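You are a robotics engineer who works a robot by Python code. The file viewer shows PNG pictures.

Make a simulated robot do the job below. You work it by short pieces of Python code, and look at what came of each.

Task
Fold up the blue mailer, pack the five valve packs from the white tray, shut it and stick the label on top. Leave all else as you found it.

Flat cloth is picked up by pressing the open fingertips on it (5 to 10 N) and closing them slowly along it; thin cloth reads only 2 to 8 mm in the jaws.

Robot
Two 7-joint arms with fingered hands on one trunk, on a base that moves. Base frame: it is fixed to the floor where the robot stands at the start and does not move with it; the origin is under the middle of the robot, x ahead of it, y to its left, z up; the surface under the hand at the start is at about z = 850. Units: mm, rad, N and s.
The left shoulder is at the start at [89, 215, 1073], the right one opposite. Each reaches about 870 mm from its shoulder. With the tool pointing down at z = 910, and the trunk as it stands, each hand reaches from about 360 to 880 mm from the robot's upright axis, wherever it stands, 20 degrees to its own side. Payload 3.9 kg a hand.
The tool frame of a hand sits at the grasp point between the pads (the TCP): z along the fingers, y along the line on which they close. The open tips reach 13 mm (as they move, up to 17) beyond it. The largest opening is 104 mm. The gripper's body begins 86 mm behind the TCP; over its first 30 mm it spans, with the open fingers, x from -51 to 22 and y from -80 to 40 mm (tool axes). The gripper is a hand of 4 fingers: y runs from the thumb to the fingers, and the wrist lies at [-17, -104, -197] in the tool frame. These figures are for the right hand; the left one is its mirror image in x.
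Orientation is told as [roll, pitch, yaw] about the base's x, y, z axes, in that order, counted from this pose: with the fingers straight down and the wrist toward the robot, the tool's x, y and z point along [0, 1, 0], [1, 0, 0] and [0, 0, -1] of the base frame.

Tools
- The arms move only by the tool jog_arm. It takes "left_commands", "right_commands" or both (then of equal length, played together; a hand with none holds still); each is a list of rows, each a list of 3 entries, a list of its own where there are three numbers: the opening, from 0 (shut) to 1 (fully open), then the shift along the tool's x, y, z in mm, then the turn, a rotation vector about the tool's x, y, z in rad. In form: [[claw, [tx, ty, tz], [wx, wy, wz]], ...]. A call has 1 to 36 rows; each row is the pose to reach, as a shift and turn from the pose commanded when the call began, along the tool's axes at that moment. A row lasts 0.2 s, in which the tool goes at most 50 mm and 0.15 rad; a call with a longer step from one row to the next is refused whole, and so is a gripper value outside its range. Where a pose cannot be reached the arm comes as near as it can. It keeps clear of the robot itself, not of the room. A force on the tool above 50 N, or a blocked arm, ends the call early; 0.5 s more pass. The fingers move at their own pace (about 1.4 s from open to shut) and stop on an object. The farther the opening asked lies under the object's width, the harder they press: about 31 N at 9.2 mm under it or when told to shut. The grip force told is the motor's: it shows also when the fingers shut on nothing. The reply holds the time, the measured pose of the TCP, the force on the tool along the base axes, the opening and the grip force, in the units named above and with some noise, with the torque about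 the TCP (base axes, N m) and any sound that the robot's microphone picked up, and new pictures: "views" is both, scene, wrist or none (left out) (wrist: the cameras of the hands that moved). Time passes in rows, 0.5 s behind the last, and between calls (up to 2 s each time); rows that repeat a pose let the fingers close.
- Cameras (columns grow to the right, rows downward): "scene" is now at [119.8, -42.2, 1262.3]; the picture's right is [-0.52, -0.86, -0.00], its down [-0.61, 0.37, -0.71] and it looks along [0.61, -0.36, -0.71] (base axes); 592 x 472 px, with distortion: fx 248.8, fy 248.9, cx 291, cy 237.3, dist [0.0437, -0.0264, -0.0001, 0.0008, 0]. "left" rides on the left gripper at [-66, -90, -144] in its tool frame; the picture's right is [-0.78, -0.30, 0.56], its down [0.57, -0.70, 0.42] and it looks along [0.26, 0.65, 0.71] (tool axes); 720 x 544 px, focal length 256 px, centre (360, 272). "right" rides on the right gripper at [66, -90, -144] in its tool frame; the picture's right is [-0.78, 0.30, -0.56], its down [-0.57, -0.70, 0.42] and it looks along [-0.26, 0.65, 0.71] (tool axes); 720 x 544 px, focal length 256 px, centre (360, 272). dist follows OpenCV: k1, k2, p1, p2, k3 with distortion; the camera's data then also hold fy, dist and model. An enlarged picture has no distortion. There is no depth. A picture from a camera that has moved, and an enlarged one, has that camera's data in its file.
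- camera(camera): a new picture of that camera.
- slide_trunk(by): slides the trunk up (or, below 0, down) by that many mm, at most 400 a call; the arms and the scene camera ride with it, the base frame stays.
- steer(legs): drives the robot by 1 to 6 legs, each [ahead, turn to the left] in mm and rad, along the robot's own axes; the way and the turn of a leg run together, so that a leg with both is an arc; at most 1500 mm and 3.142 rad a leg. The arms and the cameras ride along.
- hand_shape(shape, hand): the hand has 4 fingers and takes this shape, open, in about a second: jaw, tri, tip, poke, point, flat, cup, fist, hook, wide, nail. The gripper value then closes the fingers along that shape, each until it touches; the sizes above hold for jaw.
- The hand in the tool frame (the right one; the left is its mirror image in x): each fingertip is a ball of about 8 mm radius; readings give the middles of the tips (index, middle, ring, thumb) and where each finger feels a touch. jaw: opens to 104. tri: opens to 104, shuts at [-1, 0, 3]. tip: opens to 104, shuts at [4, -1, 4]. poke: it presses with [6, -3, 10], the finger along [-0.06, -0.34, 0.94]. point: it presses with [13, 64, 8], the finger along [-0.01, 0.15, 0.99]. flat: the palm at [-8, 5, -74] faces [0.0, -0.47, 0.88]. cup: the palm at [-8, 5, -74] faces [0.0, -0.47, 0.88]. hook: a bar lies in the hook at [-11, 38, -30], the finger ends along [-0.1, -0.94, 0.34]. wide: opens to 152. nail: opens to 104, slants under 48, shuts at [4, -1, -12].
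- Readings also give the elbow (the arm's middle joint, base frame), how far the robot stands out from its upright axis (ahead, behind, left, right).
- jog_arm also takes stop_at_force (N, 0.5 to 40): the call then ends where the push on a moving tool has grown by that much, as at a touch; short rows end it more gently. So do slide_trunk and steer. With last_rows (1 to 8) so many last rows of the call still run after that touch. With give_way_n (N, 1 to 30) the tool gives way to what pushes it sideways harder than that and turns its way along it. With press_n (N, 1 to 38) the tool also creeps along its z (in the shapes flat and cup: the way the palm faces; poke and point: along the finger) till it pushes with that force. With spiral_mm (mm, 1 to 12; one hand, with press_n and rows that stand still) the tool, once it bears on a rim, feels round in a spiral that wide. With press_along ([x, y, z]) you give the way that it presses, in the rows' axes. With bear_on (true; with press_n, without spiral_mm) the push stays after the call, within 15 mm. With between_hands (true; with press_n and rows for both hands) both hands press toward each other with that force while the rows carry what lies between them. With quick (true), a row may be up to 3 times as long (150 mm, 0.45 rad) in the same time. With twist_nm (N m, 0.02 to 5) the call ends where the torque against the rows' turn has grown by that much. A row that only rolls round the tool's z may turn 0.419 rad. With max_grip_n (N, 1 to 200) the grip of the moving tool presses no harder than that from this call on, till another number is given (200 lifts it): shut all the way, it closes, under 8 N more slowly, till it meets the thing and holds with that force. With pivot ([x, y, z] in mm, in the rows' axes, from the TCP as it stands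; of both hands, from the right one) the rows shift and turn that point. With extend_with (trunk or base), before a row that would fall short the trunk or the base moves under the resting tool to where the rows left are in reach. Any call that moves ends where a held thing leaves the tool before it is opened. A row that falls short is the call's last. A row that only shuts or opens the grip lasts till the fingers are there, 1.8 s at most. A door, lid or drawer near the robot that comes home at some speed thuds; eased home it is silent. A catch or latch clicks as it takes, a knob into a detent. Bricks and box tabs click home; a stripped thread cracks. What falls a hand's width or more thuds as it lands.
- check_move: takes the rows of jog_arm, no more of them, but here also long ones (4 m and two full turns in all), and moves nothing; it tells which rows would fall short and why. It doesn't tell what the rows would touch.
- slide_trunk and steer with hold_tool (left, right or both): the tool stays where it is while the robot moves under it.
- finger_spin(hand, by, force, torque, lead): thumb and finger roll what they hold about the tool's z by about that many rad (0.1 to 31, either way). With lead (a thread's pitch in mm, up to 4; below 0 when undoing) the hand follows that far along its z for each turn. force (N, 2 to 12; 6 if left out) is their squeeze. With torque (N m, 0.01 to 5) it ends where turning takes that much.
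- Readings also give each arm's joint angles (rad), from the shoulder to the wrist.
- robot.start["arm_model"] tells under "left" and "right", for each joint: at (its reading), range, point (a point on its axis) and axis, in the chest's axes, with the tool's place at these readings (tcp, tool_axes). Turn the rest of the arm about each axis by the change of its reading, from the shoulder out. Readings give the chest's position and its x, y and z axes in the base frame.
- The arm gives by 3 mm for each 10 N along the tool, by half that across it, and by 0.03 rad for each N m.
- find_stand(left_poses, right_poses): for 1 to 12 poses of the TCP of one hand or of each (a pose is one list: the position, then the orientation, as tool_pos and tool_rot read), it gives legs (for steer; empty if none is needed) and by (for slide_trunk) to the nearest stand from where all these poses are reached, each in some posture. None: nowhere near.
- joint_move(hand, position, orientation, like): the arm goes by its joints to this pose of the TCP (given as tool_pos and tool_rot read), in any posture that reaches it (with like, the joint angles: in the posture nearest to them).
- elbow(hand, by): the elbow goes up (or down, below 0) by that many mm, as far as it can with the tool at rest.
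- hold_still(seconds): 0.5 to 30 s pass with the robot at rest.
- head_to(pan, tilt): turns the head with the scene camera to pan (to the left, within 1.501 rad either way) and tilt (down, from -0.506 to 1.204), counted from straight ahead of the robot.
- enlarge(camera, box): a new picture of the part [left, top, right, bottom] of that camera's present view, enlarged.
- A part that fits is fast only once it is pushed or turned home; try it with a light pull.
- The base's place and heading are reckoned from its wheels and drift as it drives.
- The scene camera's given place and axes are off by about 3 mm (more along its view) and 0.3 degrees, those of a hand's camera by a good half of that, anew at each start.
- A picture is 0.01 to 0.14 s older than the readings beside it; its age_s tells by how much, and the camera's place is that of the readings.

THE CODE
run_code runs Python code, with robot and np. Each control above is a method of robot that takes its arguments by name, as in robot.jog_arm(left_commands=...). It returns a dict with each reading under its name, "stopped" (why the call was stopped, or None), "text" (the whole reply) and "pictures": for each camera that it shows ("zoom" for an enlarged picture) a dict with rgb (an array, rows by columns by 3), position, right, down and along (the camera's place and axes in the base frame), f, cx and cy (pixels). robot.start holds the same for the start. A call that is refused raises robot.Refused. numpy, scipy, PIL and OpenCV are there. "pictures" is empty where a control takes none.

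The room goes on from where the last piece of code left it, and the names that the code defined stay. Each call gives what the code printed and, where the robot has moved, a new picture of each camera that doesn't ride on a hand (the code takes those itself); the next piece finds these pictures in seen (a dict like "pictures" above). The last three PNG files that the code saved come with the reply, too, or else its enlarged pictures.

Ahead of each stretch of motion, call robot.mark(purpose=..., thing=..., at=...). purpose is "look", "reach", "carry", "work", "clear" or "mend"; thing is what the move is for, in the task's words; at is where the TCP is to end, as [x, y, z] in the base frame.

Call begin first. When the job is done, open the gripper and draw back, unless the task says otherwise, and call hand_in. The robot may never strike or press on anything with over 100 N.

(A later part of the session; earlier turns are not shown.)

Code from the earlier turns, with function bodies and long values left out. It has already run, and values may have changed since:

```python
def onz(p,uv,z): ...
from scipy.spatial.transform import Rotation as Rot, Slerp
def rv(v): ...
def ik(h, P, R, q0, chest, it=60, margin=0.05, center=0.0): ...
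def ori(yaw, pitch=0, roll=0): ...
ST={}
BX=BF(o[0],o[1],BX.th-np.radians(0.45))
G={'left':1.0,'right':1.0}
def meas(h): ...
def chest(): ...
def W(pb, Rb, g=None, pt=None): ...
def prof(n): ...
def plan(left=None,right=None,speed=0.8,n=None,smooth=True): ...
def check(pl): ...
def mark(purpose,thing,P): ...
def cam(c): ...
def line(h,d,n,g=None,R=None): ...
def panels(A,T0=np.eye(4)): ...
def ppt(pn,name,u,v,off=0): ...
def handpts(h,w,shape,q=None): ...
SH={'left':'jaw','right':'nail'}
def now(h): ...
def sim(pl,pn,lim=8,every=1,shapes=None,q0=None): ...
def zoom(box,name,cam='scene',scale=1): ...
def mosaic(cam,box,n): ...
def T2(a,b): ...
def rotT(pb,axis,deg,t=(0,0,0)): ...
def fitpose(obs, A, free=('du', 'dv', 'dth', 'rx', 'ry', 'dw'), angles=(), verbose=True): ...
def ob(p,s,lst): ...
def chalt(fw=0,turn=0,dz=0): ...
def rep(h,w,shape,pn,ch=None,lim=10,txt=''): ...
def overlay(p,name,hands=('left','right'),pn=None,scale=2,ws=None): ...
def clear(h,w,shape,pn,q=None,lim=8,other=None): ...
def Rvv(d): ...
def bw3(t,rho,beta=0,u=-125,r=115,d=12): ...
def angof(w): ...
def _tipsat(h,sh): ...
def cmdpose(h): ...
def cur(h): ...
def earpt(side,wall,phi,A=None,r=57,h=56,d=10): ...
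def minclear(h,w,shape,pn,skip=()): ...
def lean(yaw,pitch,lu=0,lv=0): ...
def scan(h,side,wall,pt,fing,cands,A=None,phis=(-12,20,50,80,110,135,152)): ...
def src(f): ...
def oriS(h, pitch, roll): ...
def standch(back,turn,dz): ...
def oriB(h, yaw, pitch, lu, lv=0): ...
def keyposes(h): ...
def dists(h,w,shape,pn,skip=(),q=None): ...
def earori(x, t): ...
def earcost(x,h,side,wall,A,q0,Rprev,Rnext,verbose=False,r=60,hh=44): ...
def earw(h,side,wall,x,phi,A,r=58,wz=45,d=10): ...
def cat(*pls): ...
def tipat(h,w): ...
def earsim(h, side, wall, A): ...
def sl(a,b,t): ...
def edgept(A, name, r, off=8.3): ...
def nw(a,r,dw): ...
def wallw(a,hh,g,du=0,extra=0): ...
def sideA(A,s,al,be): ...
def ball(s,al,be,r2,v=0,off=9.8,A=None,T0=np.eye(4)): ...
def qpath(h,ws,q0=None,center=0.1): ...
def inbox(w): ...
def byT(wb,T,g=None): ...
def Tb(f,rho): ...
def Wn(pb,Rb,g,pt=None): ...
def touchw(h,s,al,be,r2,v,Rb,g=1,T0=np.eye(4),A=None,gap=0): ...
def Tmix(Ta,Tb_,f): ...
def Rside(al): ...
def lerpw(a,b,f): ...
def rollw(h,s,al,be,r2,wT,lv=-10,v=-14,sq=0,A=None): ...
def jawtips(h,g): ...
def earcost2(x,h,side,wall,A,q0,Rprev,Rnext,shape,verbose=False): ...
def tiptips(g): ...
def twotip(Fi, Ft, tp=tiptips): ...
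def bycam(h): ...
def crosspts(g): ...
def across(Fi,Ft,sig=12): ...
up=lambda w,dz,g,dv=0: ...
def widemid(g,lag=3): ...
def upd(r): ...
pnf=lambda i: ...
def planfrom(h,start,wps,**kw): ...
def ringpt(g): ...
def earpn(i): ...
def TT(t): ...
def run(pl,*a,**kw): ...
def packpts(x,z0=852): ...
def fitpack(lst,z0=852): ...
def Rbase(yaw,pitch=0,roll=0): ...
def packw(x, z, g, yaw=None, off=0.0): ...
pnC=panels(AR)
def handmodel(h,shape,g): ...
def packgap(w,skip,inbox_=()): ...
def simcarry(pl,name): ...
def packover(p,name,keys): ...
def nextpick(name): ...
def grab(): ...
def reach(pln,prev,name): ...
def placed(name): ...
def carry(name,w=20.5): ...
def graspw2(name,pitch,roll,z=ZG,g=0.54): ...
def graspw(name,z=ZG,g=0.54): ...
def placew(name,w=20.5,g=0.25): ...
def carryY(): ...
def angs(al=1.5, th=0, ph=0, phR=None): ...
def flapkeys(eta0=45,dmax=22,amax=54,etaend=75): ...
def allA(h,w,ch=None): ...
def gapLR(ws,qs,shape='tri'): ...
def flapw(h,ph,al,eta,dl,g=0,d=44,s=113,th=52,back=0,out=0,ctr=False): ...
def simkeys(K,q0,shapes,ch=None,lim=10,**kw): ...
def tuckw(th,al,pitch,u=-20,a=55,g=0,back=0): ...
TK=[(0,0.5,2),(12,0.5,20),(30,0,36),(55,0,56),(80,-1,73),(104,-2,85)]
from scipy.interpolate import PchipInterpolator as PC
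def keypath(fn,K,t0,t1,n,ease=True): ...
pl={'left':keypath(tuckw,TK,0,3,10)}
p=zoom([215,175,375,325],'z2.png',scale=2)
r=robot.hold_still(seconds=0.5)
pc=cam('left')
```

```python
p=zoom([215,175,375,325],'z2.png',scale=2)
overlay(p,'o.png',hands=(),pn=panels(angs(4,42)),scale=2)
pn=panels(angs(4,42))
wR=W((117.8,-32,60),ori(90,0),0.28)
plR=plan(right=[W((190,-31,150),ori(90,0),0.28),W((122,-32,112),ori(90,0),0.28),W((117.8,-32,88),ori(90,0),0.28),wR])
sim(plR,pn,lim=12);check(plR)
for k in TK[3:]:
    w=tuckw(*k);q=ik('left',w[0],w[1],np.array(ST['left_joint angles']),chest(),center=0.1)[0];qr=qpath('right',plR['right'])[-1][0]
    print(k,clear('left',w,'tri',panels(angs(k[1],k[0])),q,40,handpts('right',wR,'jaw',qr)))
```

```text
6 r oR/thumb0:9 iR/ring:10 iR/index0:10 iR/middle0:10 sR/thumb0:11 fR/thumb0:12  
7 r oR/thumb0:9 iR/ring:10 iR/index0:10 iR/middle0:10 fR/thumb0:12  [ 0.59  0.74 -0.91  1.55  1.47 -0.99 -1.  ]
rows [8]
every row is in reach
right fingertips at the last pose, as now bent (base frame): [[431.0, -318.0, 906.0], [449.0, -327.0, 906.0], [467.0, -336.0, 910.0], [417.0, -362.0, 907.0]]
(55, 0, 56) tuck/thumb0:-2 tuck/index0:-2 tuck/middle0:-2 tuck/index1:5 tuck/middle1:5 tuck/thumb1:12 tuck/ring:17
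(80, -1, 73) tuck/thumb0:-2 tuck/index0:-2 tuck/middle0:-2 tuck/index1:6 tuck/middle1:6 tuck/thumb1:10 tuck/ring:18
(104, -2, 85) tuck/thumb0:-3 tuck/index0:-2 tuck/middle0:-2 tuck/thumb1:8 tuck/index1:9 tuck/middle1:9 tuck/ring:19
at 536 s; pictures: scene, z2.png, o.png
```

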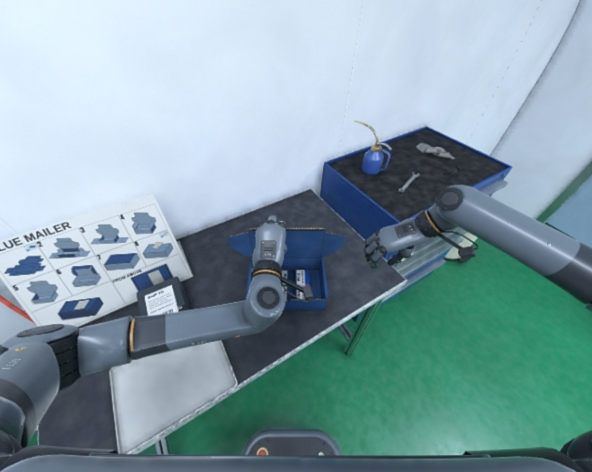

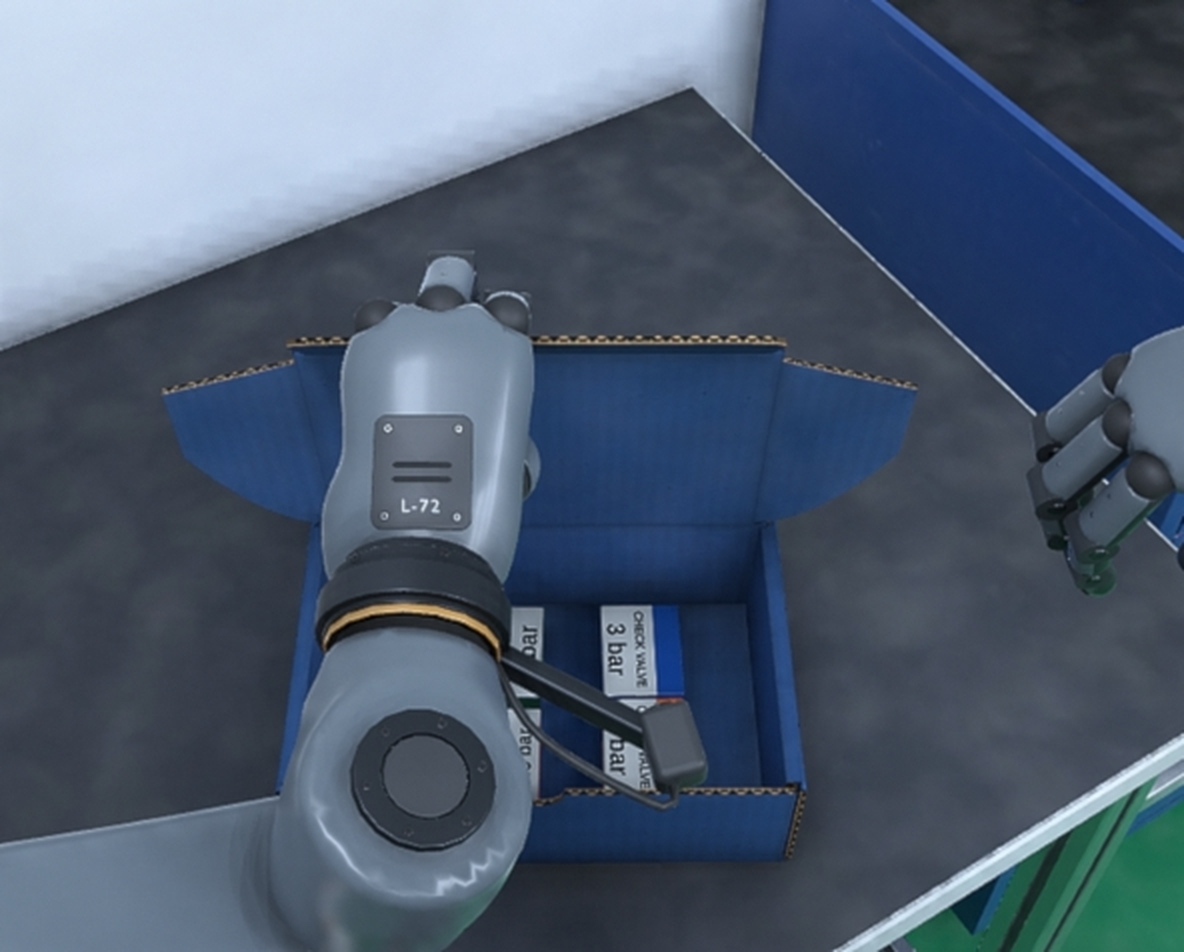

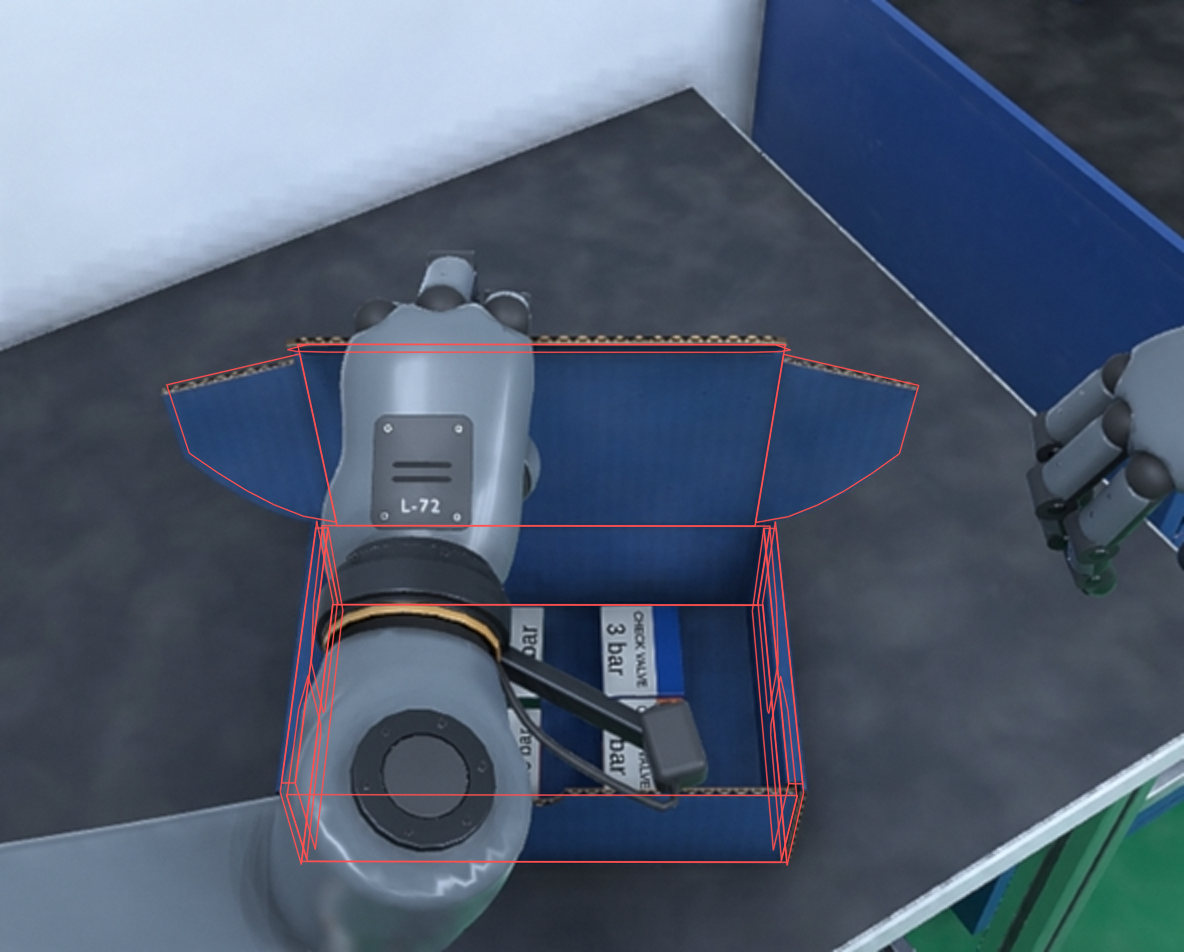

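```python
mark('reach','right wall of the mailer',wR[0])
r=run(plR,quiet=True);print(r['stopped'],r['right_force'],inbox(meas('right')+(0,))[0])
assert not r['stopped'] and np.linalg.norm(r['right_force'])<5
r=run(line('right',(0,0,0),1,g=0),max_grip_n=20)
```

```text
None [0.1, 0.5, 0.1] [114.99278655 -31.13339544  60.7       ]
t 539.9 stopped: None
  > right joints allow a turn about the tool's z of: [1.571, -1.745]
  left box [-19.3  23.6 268. ] F [-1.5 -2.   8.4] open 0.0 grip 14.1 q [ 0.58  0.7  -1.3   1.8  -0.98 -1.27  1.88]
     left_mean force [-0.7, 2.89, 8.96]
     left_touch [[-6.6, 2.0, 3.0], [10.8, 2.3, 2.5], None, [-0.1, -1.0, 3.4]]
  right box [114.5 -31.9  62.2] F [-1.8 -0.7  0.5] open 5.2 grip 14.2 q [ 0.64  0.77 -0.98  1.56  1.51 -0.95 -0.98]
     right_mean force [-0.03, -0.04, 0.3]
     right_touch [[8.8, 1.7, 5.5], None, [-29.5, 0.9, 0.5], [-0.4, -9.1, 2.9]]
at 540 s; pictures: scene
```

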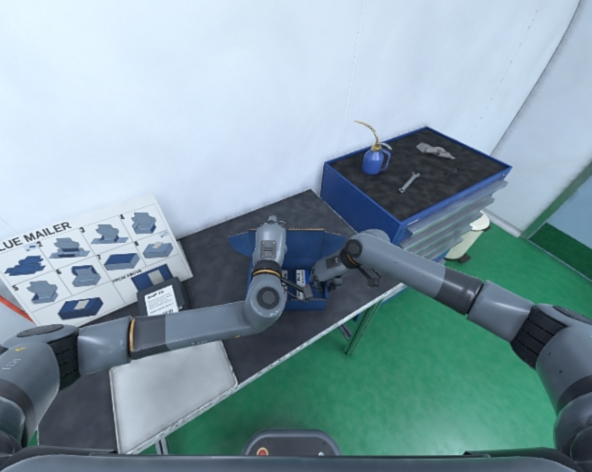

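```python
TK=[(0,0.5,2),(12,0.5,20),(30,0,36),(55,0,56),(82,0,73),(107,0,85)]
mark('work','tuck flap of the mailer',tuckw(*TK[-1])[0])
pl={'left':keypath(tuckw,TK,3,5,10)};sim(pl,lambda i:{k:v for k,v in pnC.items() if k not in('tuck',)},lim=10)
r=run(pl,hold=2)
print(r['left_torque'],inbox(cur('left')+(0,))[0])
p=zoom([215,175,375,325],'z2.png',scale=2)
pc=cam('left');overlay(pc,'o.png',hands=(),pn=panels(angs(0,100)),scale=1.6)
pr=cam('right');overlay(pr,'r.png',hands=(),pn=panels(angs(0,100)),scale=1.6)
```

```text
9 l   [ 0.42  0.42 -1.17  1.18 -1.76 -1.4   2.39]
t 542.5 stopped: None
  > left joints allow a turn about the tool's z of: [5.061, -0.873]
  left box [-20.2  16.7 216.1] F [ 0.2 -1.7  4.9] open 0.0 grip 13.4 q [ 0.57  0.47 -1.43  1.19 -1.52 -1.56  2.38]
     left_mean force [-1.35, 1.12, 5.09]
     left_touch [[-6.8, 0.2, 5.3], [11.6, 0.9, 6.4], None, [0.0, -3.3, -0.3]]
  right box [115.3 -31.9  61.7] F [-2.  -1.2  0.9] open 2.3 grip 20.1 q [ 0.64  0.77 -0.98  1.56  1.51 -0.95 -0.99]
     right_mean force [0.06, 2.24, 0.69]
     right_touch [[6.7, 0.9, 4.7], [-11.4, 0.9, 4.0], [-29.8, 1.2, 1.1], [-0.2, -8.1, 3.0]]
[-0.03, -0.15, 0.01] [-20.          19.51059994 212.71159552]
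at 543 s; pictures: scene, z2.png, o.png, r.png
```

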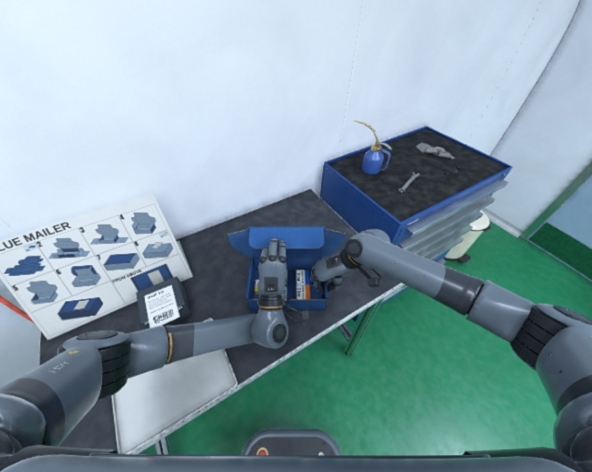

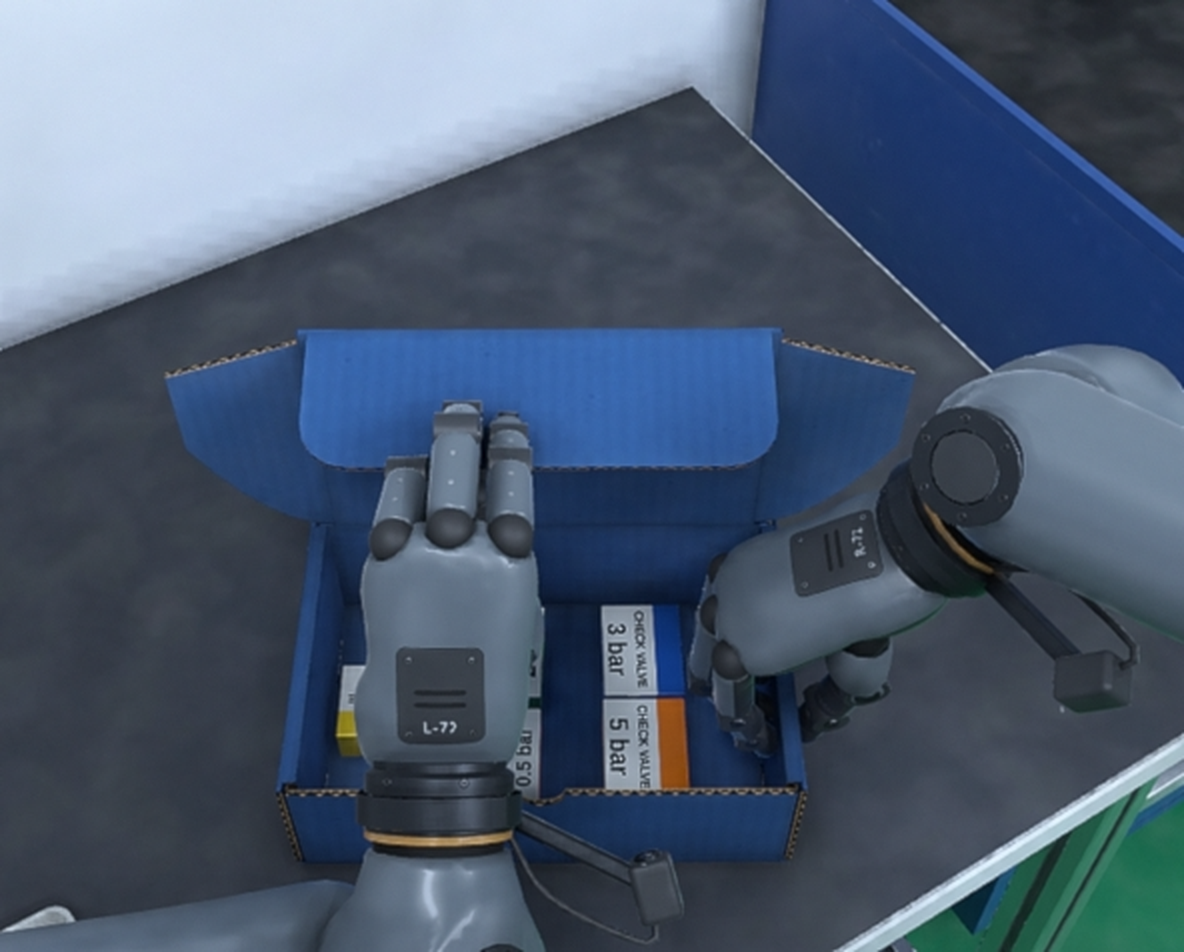

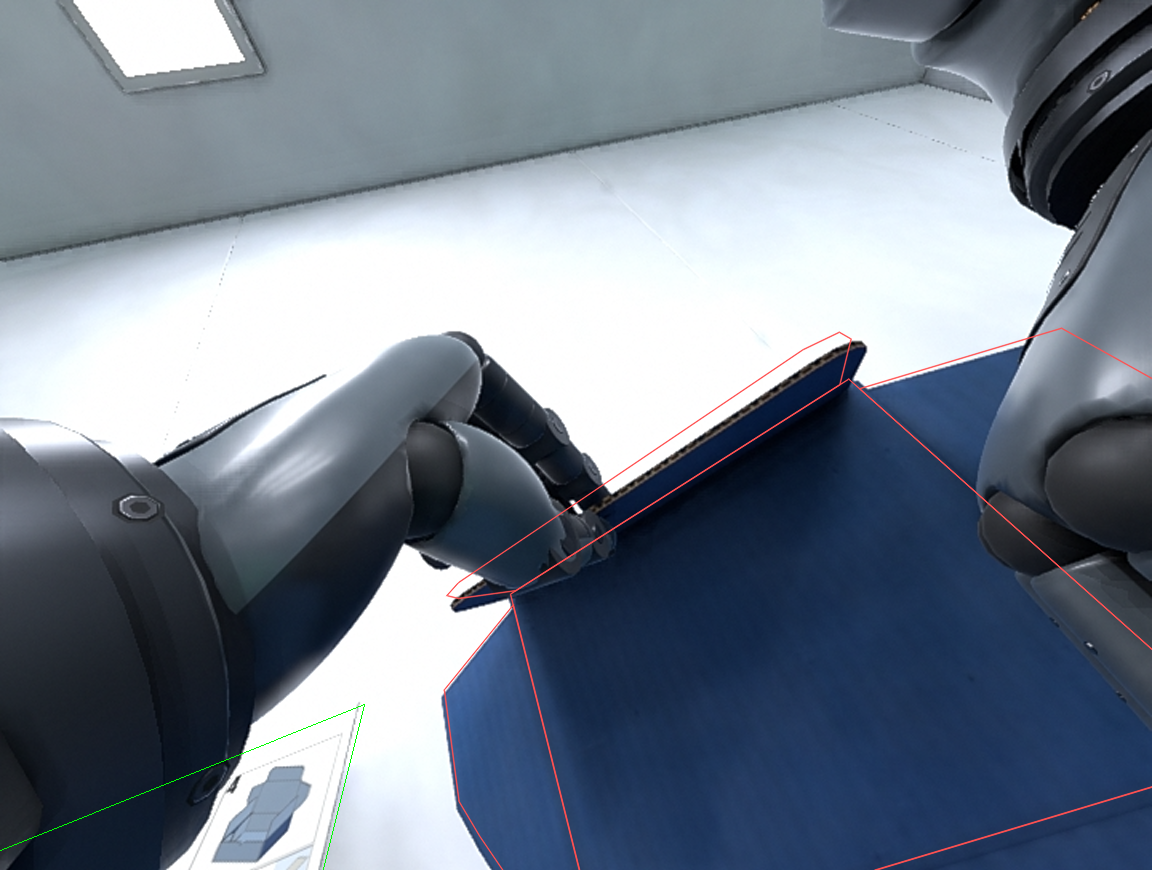

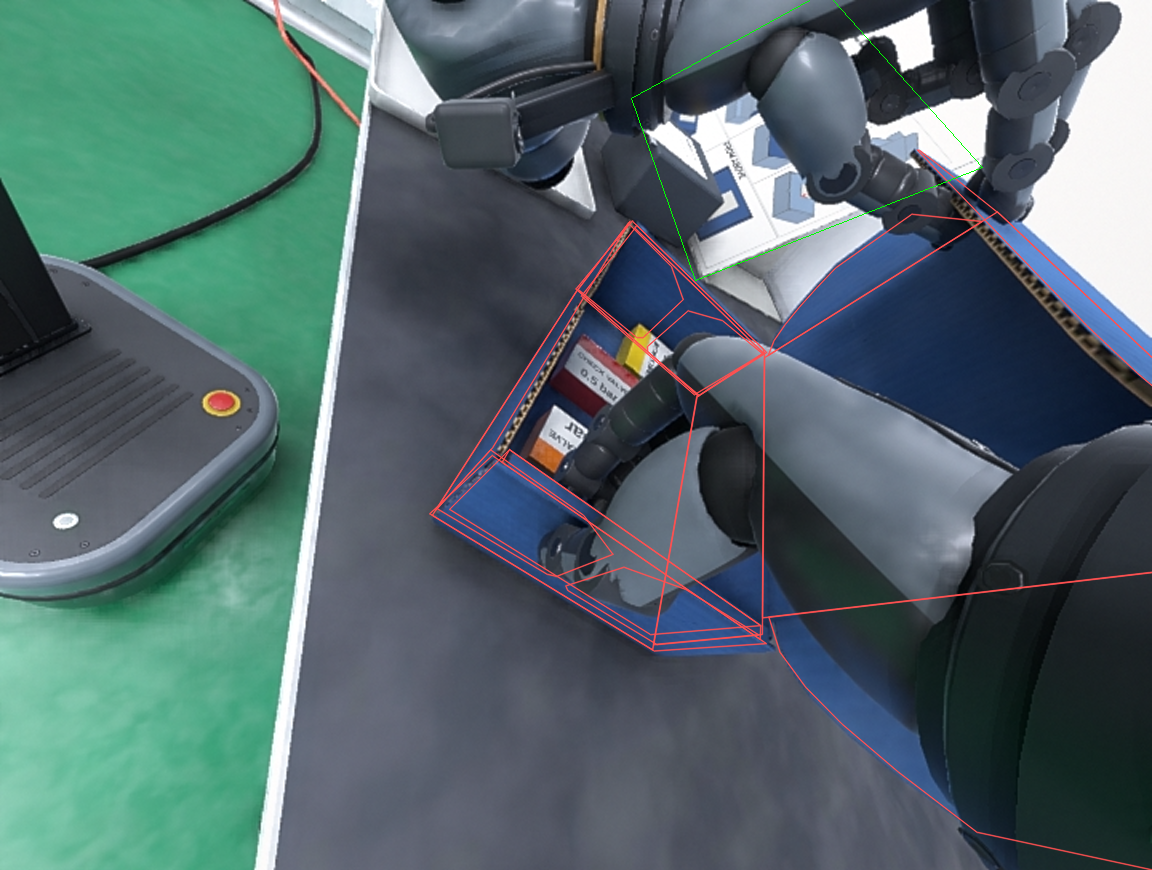

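```python
def wedgew(h,al,th,u=0,a=40,sf=122,gap_t=0,gap_f=0,lu=0):
    pn=panels(angs(al,th,88))
    Pt=ppt(pn,'tuck',u,304+a,-9.25-gap_t);Pf=ppt(pn,'lid',u,153+sf,-9.25-gap_f)
    y=Pf-Pt;D=np.linalg.norm(y);y/=D;g=(D-16)/104
    x=np.array([-1.,0,0]);R=np.column_stack([x,y,np.cross(x,y)])@rv([0,np.radians(lu),0])
    return W((Pt+Pf)/2,R,g,pt=(0,0,3.5))
for shp in('tri','jaw'):
    q=np.array([0.5,0.6,-0.9,1.8,0.3,-1.2,1.0])
    for al,th in((50,52),(50,80),(52,108),(66,108)):
        w=wedgew('right',al,th,u=20);q,ep,er=ik('right',w[0],w[1],q,chest(),center=0.1)
        print(shp,al,th,'g',round(w[2],2),inbox(w)[0].round(),q.round(1),round(ep),clear('right',w,shp,panels(angs(al,th,88)),q,12))
# backstop poses for the left hand
for pb,Rb in [((-70,90,58),lean(-90,0,0,0)),((-70,90,58),lean(-90,20,0,0)),((-70,90,58),lean(-70,15,0,-12)),((-90,90,58),lean(-60,10,0,-12))]:
    w=W(pb,Rb,0);print(pb,[q.round(1).tolist() for q in allA('left',w)][:3])
```

```text
tri 50 52 g 0.52 [ 20. -46. 173.] [ 0.6  0.5 -1.   1.9  0.3 -1.6  1.2] 0 lid/middle0:-1 lid/index0:-1 tuck/thumb0:0
tri 50 80 g 0.47 [ 20. -45. 163.] [ 0.5  0.5 -1.1  1.9 -0.1 -1.4  1.3] 0 lid/index0:-1 lid/middle0:-1 tuck/thumb0:0
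tri 52 108 g 0.39 [ 20. -42. 151.] [ 0.4  0.5 -1.2  1.8 -0.6 -1.3  1.5] 0 lid/index0:-1 lid/middle0:-1 tuck/thumb0:-0 tuck/ring:9 lid/ring:9 lid/index1:10 lid/middle1:10
tri 66 108 g 0.39 [ 20. -56. 121.] [ 0.3  0.5 -1.3  1.7 -1.  -1.2  1.8] 0 lid/index0:-1 lid/middle0:-1 tuck/thumb0:-0 tuck/ring:9 lid/ring:9 lid/index1:10 lid/middle1:10
jaw 50 52 g 0.52 [ 20. -46. 173.] [ 0.6  0.5 -1.   1.9  0.3 -1.6  1.2] 0 lid/middle0:-1 lid/index0:-1 lid/ring:-1 tuck/thumb0:0
jaw 50 80 g 0.47 [ 20. -45. 163.] [ 0.5  0.5 -1.1  1.9 -0.1 -1.4  1.3] 0 lid/index0:-1 lid/middle0:-1 lid/ring:-1 tuck/thumb0:0
jaw 52 108 g 0.39 [ 20. -42. 151.] [ 0.4  0.5 -1.2  1.8 -0.6 -1.3  1.5] 0 lid/index0:-1 lid/middle0:-1 lid/ring:-1 tuck/thumb0:-0 lid/index1:10 lid/middle1:10
jaw 66 108 g 0.39 [ 20. -56. 121.] [ 0.3  0.5 -1.3  1.7 -1.  -1.2  1.8] 0 lid/index0:-1 lid/ring:-1 lid/middle0:-1 tuck/thumb0:-0 lid/index1:10 lid/middle1:10
(-70, 90, 58) [[1.0, 0.2, -0.6, 0.5, 1.4, -1.2, -1.5], [1.1, 0.3, -1.2, 0.4, 2.0, -1.1, -1.5]]
(-70, 90, 58) []
(-70, 90, 58) [[0.5, 0.4, -0.4, 1.2, 1.4, -0.8, -1.3], [1.0, 0.7, -1.8, 1.1, 0.5, 0.4, 0.6], [0.5, -0.1, 0.2, 1.1, 0.8, -1.2, -1.6]]
(-90, 90, 58) [[0.4, 0.4, -0.4, 1.3, 1.1, -0.7, -1.0], [1.0, 0.8, -1.7, 1.3, 0.8, 0.1, 0.3], [1.0, 0.8, -1.5, 1.3, 2.0, -0.1, -1.0]]
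at 543 s; pictures: none, as the robot has not moved
```

```python
UK=[(107,0,85,0),(88,0,76,0.03),(70,0,62,0.14),(58,0,52,0.27)]
fn=lambda th,al,pit,g: tuckw(th,al,pit,g=max(g,0))
un=keypath(fn,UK,0,3,7)
ETA0=48
sL=flapw('left',0,1,ETA0,0,g=0.3,ctr=True,back=60);sR=flapw('right',0,1,ETA0,0,g=0.3,ctr=True,back=75)
b1=tuckw(58,0,50,g=0.27,back=34)
pL=planfrom('left',un[-1],[b1,W((-90,-12,290),sl(inbox(b1)[1],inbox(sL)[1],0.35),0.28),W((-185,30,255),sl(inbox(b1)[1],inbox(sL)[1],0.8),0.3),sL])
cR=(*cur('right'),0.28)
pR=planfrom('right',cR,[W((117.8,-32,100),ori(90,0),0.28),W((165,-15,165),sl(ori(90,0),inbox(sR)[1],0.35),0.28),W((210,30,225),sl(ori(90,0),inbox(sR)[1],0.78),0.3),sR])
n=max(len(pL['left']),len(pR['right']));print(len(pL['left']),len(pR['right']))
pL=planfrom('left',un[-1],[b1,W((-90,-12,290),sl(inbox(b1)[1],inbox(sL)[1],0.35),0.28),W((-185,30,255),sl(inbox(b1)[1],inbox(sL)[1],0.8),0.3),sL],n=n)
pR=planfrom('right',cR,[W((117.8,-32,100),ori(90,0),0.28),W((165,-15,165),sl(ori(90,0),inbox(sR)[1],0.35),0.28),W((210,30,225),sl(ori(90,0),inbox(sR)[1],0.78),0.3),sR],n=n)
full={'left':un+pL['left'],'right':[(cR[0],cR[1],0 if i<4 else 0.28) for i in range(len(un))]+pR['right']}
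ths=[107,100,90,78,66,56,53]
sim(full,lambda i:panels(angs(1,ths[i] if i<7 else 53)),lim=10);check(full)
```

```text
13 18
0 l tuck/thumb0:-8 tuck/middle0:2 tuck/index0:2 tuck/thumb1:4  
0 r oR/thumb0:-6 iR/middle0:-5 iR/ring:-5 iR/index0:-5 fR/thumb0:-3 fR/middle0:-1 fR/index0:-1  
1 l tuck/thumb0:-8 tuck/thumb1:3 tuck/index0:4 tuck/middle0:4  
1 r oR/thumb0:-6 iR/middle0:-5 iR/ring:-5 iR/index0:-5 fR/thumb0:-3 fR/middle0:-1 fR/index0:-1  
2 l tuck/thumb0:-8 tuck/thumb1:3 tuck/index0:8 tuck/middle0:8  
2 r oR/thumb0:-6 iR/middle0:-5 iR/ring:-5 iR/index0:-5 fR/thumb0:-3 fR/middle0:-1 fR/index0:-1  
3 l tuck/thumb0:-4 tuck/thumb1:5  
3 r oR/thumb0:-6 iR/middle0:-5 iR/ring:-5 iR/index0:-5 fR/thumb0:-3 fR/middle0:-1 fR/index0:-1  
4 l tuck/thumb0:3  
4 r oR/thumb0:9 iR/ring:10 iR/index0:10 iR/middle0:10  
5 l tuck/index0:10 tuck/middle0:10  
5 r oR/thumb0:9 iR/ring:10 iR/index0:10 iR/middle0:10  
6 l tuck/index0:10 tuck/middle0:10  
6 r oR/thumb0:9 iR/ring:10 iR/index0:10 iR/middle0:10  
7 r oR/thumb0:9 iR/ring:10 iR/index0:10 iR/middle0:10  
24 l   [ 0.45  1.13 -0.64  1.78  1.38 -0.55  0.7 ]
24 r   [ 0.33  0.91 -0.4   1.81  1.19 -0.77  0.71]
rows [25, 25]
every row is in reach
left fingertips at the last pose, as now bent (base frame): [[670.0, -123.0, 1089.0], [678.0, -112.0, 1078.0], [698.0, -54.0, 1115.0], [660.0, -111.0, 1085.0]]
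right fingertips at the last pose, as now bent (base frame): [[487.0, -466.0, 1101.0], [481.0, -478.0, 1089.0], [474.0, -492.0, 1078.0], [466.0, -461.0, 1097.0]]
at 543 s; pictures: scene
```

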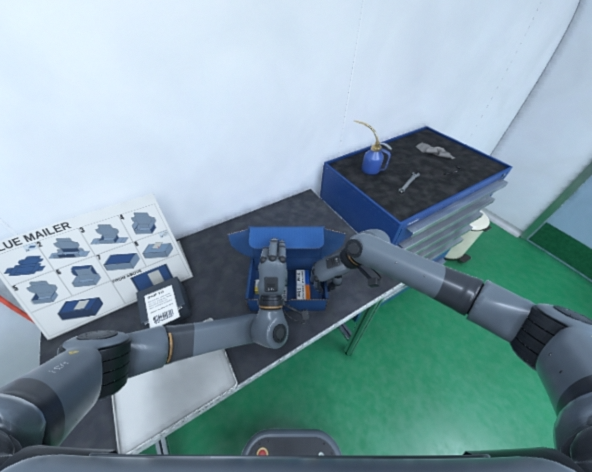

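```python
mark('clear','tuck flap of the mailer',b1[0])
r=run({h:full[h][:7] for h in full},quiet=True);print(r['stopped'],r['left_force'],r['left_opening'],r['right_opening'],r.get('left_touch'))
assert not r['stopped'] and r['left_opening']>15 and r['right_opening']>15
mark('reach','dust flaps of the mailer',sL[0])
r=run({h:full[h][7:] for h in full})
p=zoom([205,175,385,325],'z2.png',scale=2)
pc=cam('left');overlay(pc,'o.png',hands=(),pn=panels(angs(1,53)),scale=1.6)
pr=cam('right');overlay(pr,'r.png',hands=(),pn=panels(angs(1,53)),scale=1.6)
```

```text
Traceback (most recent call last):
  File "code286", line 2, in <module>
    r=run({h:full[h][:7] for h in full},quiet=True);print(r['stopped'],r['left_force'],r['left_opening'],r['right_opening'],r.get('left_touch'))
  File "code233", line 3, in run
    r=_run1(pl,*a,**kw)
  File "code81", line 7, in run
    r=_run(pl,*a,**kw)
  File "code14", line 56, in run
    r=upd(robot.jog_arm(**{h+'_commands':torows(h,p[i:i+m],ref[h]) for h,p in pl.items()},**kw))
          ~~~~~~~~~~~~~^^^^^^^^^^^^^^^^^^^^^^^^^^^^^^^^^^^^^^^^^^^^^^^^^^^^^^^^^^^^^^^^^^^^^^^^
Refused: row 4 steps farther than a row can; nothing moved
at 543 s; pictures: scene
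```

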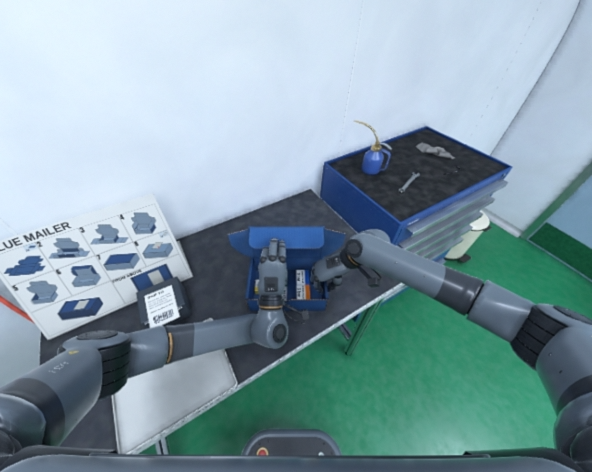

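```python
un=keypath(fn,UK,0,3,9)
full={'left':un+pL['left'],'right':[(cR[0],cR[1],0 if i<6 else 0.28) for i in range(len(un))]+pR['right']}
mark('clear','tuck flap of the mailer',b1[0])
r=run({h:full[h][:9] for h in full},quiet=True);print(r['stopped'],r['left_force'],r['left_opening'],r['right_opening'],r.get('left_touch'))
assert not r['stopped'] and r['left_opening']>15 and r['right_opening']>15
mark('reach','dust flaps of the mailer',sL[0])
r=run({h:full[h][9:] for h in full})
p=zoom([205,175,385,325],'z2.png',scale=2)
pc=cam('left');overlay(pc,'o.png',hands=(),pn=panels(angs(1,53)),scale=1.6)
pr=cam('right');overlay(pr,'r.png',hands=(),pn=panels(angs(1,53)),scale=1.6)
```

```text
None [0.4, 0.0, -0.9] 28.0 29.6 None
t 549.6 stopped: None
  > left joints allow a turn about the tool's z of: [1.571, -2.793]
  > right joints allow a turn about the tool's z of: [2.793, -0.175]
  left box [-197.3   70.8  238.1] F [ 0.3  0.3 -0.1] open 31.4 grip 0.1 q [ 1.19  1.38 -1.78  1.75  0.68  0.11  1.76]
  right box [207.2  72.5 250.8] F [ 0.3 -0.5 -0.5] open 31.8 grip 0.0 q [ 0.48  1.17 -0.7   1.84  1.3  -0.52  0.84]
at 550 s; pictures: scene, z2.png, o.png, r.png
```

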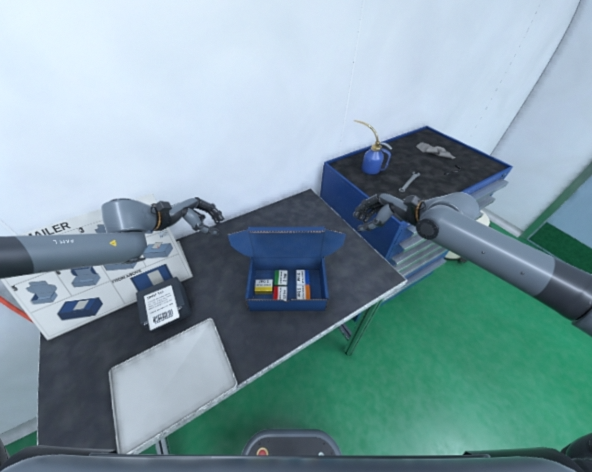

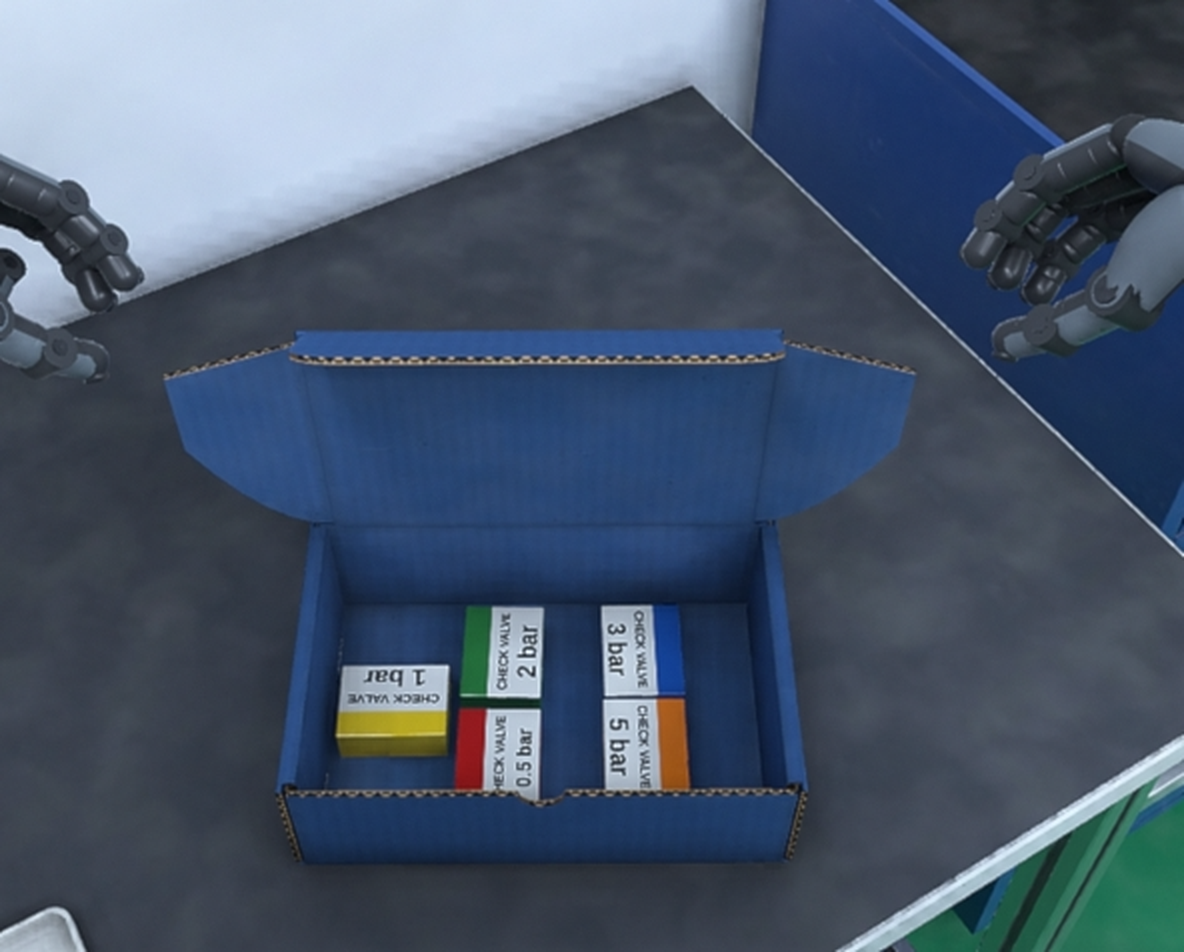

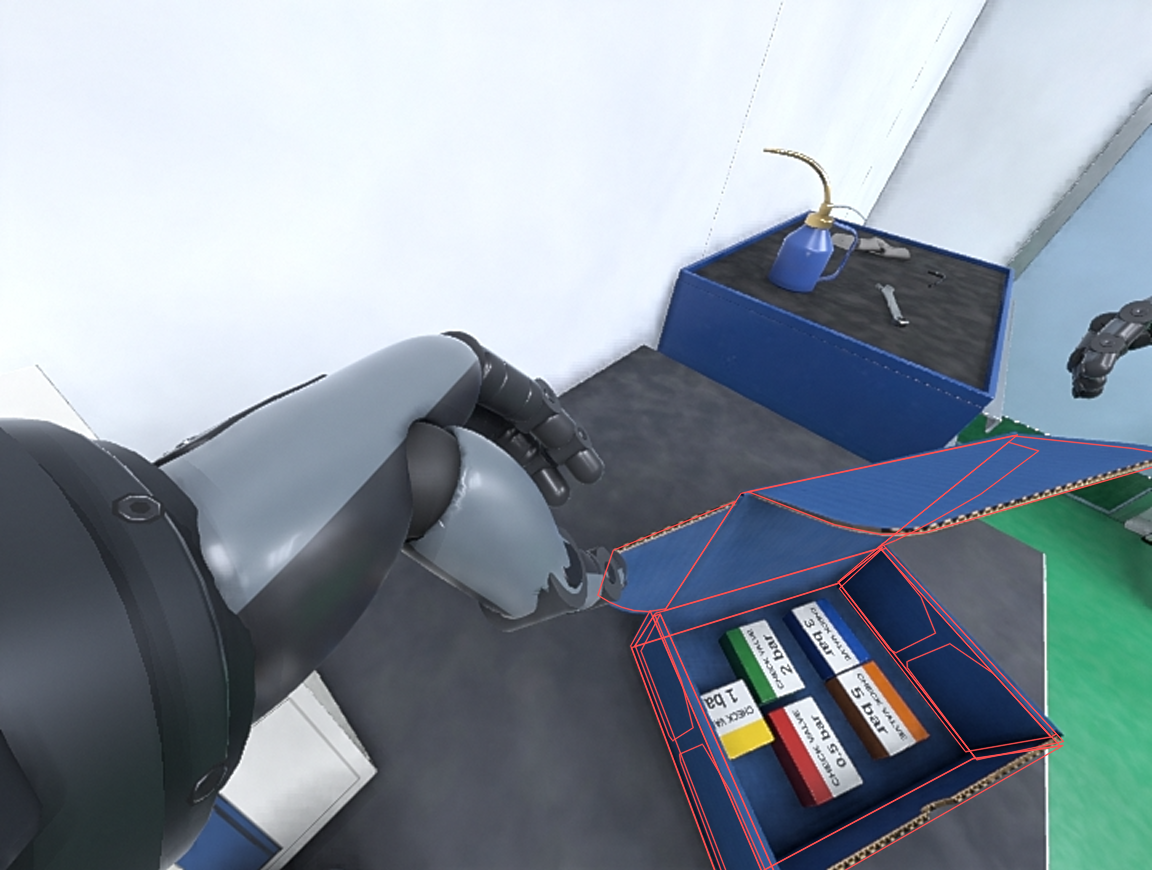

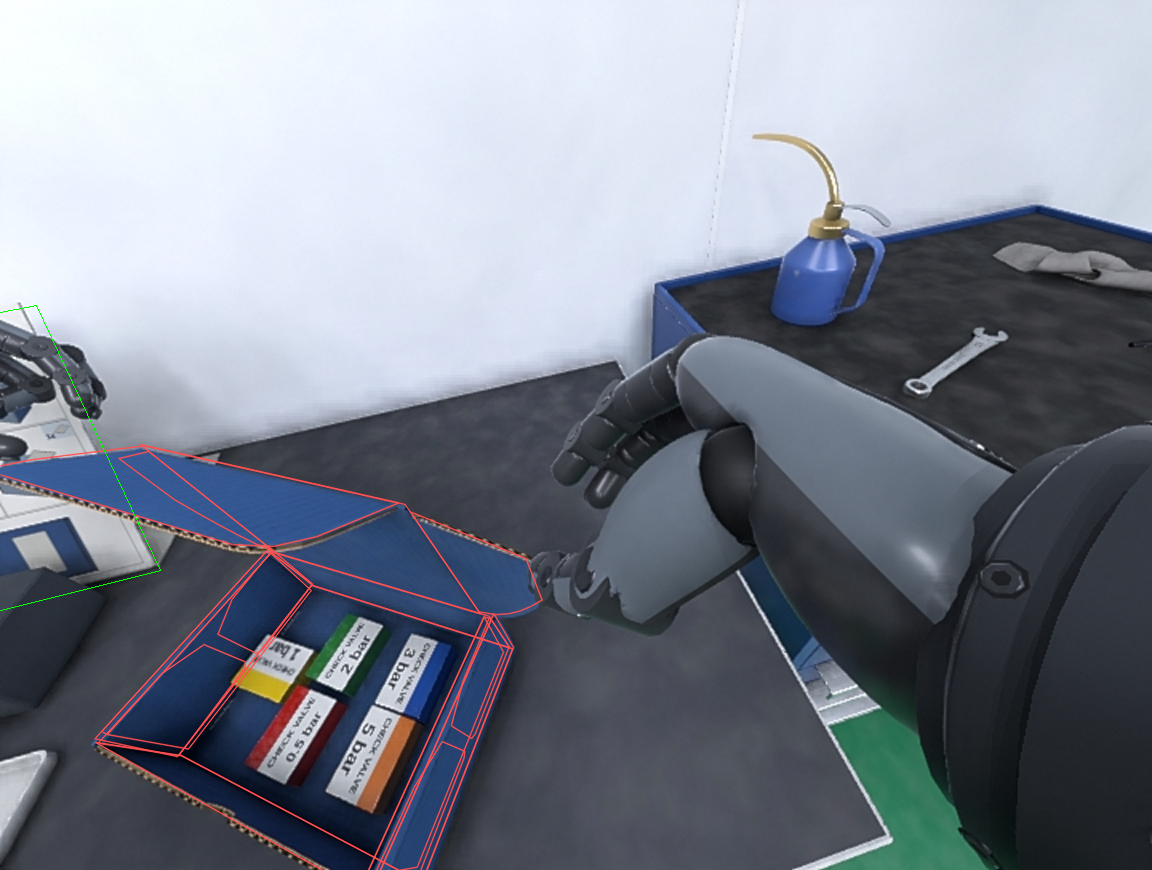

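```python
FK=[(0,1,ETA0,0,0),(15,1,ETA0,-4,0),(38,1.5,ETA0,-1,0),(65,3,ETA0,12,0),(80,4,ETA0+1,28,.15),(92,10,ETA0+3,44,.27),(93,24,59,49,.3),(93,38,67,53,.3),(93,52,76,56,.3)]
def fpath(h,K,t0,t1,n,**kw):
    return keypath(lambda ph,al,eta,dl,g: flapw(h,ph,al,eta,dl,g=(g if g>1e-3 else 0),**kw),K,t0,t1,n)
ap={h:plan(**{h:[flapw(h,0,1,ETA0,0,g=0.26,ctr=True,back=28),flapw(h,0,1,ETA0,0,g=0.24,ctr=True)]},n=5)[h] for h in('left','right')}
allp={h:ap[h]+fpath(h,FK,0,8,28) for h in ap}
check(allp)
for h in allp:
    Q=np.array([q for q,e in qpath(h,allp[h])]);print(h,np.abs(np.diff(Q,axis=0)).max().round(2));print(Q[::4].round(1))
print(ST['left_elbow'],ST['right_elbow'],BX.inv(np.array(ST['left_elbow'])),BX.inv(np.array(ST['right_elbow'])))
```

```text
rows [33, 33]
every row is in reach
left fingertips at the last pose, as now bent (base frame): [[540.0, -135.0, 971.0], [533.0, -132.0, 952.0], [493.0, -77.0, 957.0], [494.0, -139.0, 979.0]]
right fingertips at the last pose, as now bent (base frame): [[429.0, -341.0, 972.0], [422.0, -336.0, 953.0], [413.0, -334.0, 934.0], [407.0, -299.0, 980.0]]
left 0.22
[[ 1.2  1.4 -1.8  1.8  0.7  0.1  1.7]
 [ 0.9  1.2 -1.5  1.7  0.8 -0.1  1.5]
 [ 0.3  1.  -0.7  1.9  0.3 -0.5  1.6]
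 [ 0.   0.5 -0.5  1.9 -0.2 -1.   1.8]
 [-0.   0.2 -0.4  1.9 -0.4 -1.2  1.9]
 [-0.1  0.1 -0.4  2.  -0.2 -1.1  2. ]
 [-0.3  0.1 -0.4  2.  -0.1 -0.8  1.9]
 [-0.4  0.2 -0.4  2.  -0.  -0.4  1.8]
 [-0.4  0.2 -0.4  1.9  0.1 -0.3  1.7]]
right 0.23
[[ 0.5  1.1 -0.7  1.8  1.3 -0.5  0.9]
 [ 0.5  1.  -0.8  1.8  1.  -0.5  1. ]
 [ 0.2  0.7 -0.6  1.9  0.3 -0.7  1.4]
 [ 0.   0.3 -0.5  1.9 -0.3 -1.   1.7]
 [-0.   0.1 -0.5  1.9 -0.4 -1.2  1.9]
 [-0.1  0.1 -0.5  2.  -0.3 -1.1  2. ]
 [-0.3  0.1 -0.5  2.  -0.2 -0.8  2. ]
 [-0.4  0.1 -0.5  1.9 -0.1 -0.4  1.9]
 [-0.4  0.1 -0.4  1.9 -0.  -0.2  1.7]]
[452.9, 295.5, 1401.8] [-34.1, -512.1, 1287.1] [-453.70427038 -314.3081073   551.8       ] [ 488.40474605 -356.93862638  437.1       ]
at 550 s; pictures: scene
```

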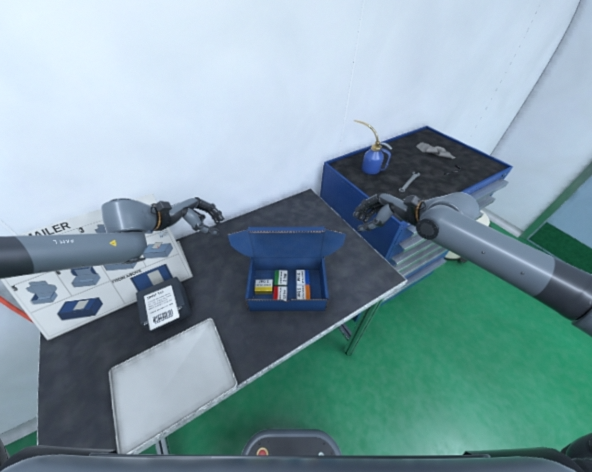

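```python
mark('reach','dust flaps of the mailer',ap['right'][-1][0])
cR0=cur('right')
r=upd(robot.hand_shape(shape='tri',hand='right'));SH['right']='tri';G['right']=1.0
print(r['right_opening'],r['right_fingertips'],r['right_force'])
ap={h:plan(**{h:[flapw(h,0,1,ETA0,0,g=0.27,ctr=True,back=34),flapw(h,0,1,ETA0,0,g=0.24,ctr=True)]},n=7)[h] for h in('left','right')}
sim(ap,panels(angs(1,53)),lim=9)
r=run(ap)
pc=cam('left');overlay(pc,'o.png',hands=(),pn=panels(angs(1,53)),scale=1.6)
pr=cam('right');overlay(pr,'r.png',hands=(),pn=panels(angs(1,53)),scale=1.6)
for h in ap: print(h,np.round(BX.inv(meas(h)[0])-BX.inv(ap[h][-1][0]),1))
```

```text
93.8 [[11.7, 56.5, 3.0], [-11.1, 59.4, 3.9], [-30.2, -8.6, -51.2], [-0.3, -59.5, 2.2]] [0.0, -0.2, -0.2]
6 l   [ 0.91  1.23 -1.45  1.73  0.88 -0.07  1.44]
6 r   [ 0.45  0.96 -0.76  1.76  1.03 -0.5   0.95]
t 552.9 stopped: None
  > left joints allow a turn about the tool's z of: [1.571, -2.618]
  > right joints allow a turn about the tool's z of: [2.618, -0.175]
  left box [-157.2   72.2  193. ] F [ 0.1 -0.4  0. ] open 25.4 grip 0.0 q [ 0.92  1.23 -1.51  1.7   0.64 -0.02  1.68]
  right box [155.4  74.3 194.4] F [-0.3 -0.6 -0.5] open 26.2 grip 0.1 q [ 0.47  0.97 -0.77  1.76  1.02 -0.5   0.96]
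left [-0.4 -1.4 -0.1]
right [-1.5  0.7  1.3]
at 553 s; pictures: scene, o.png, r.png
```

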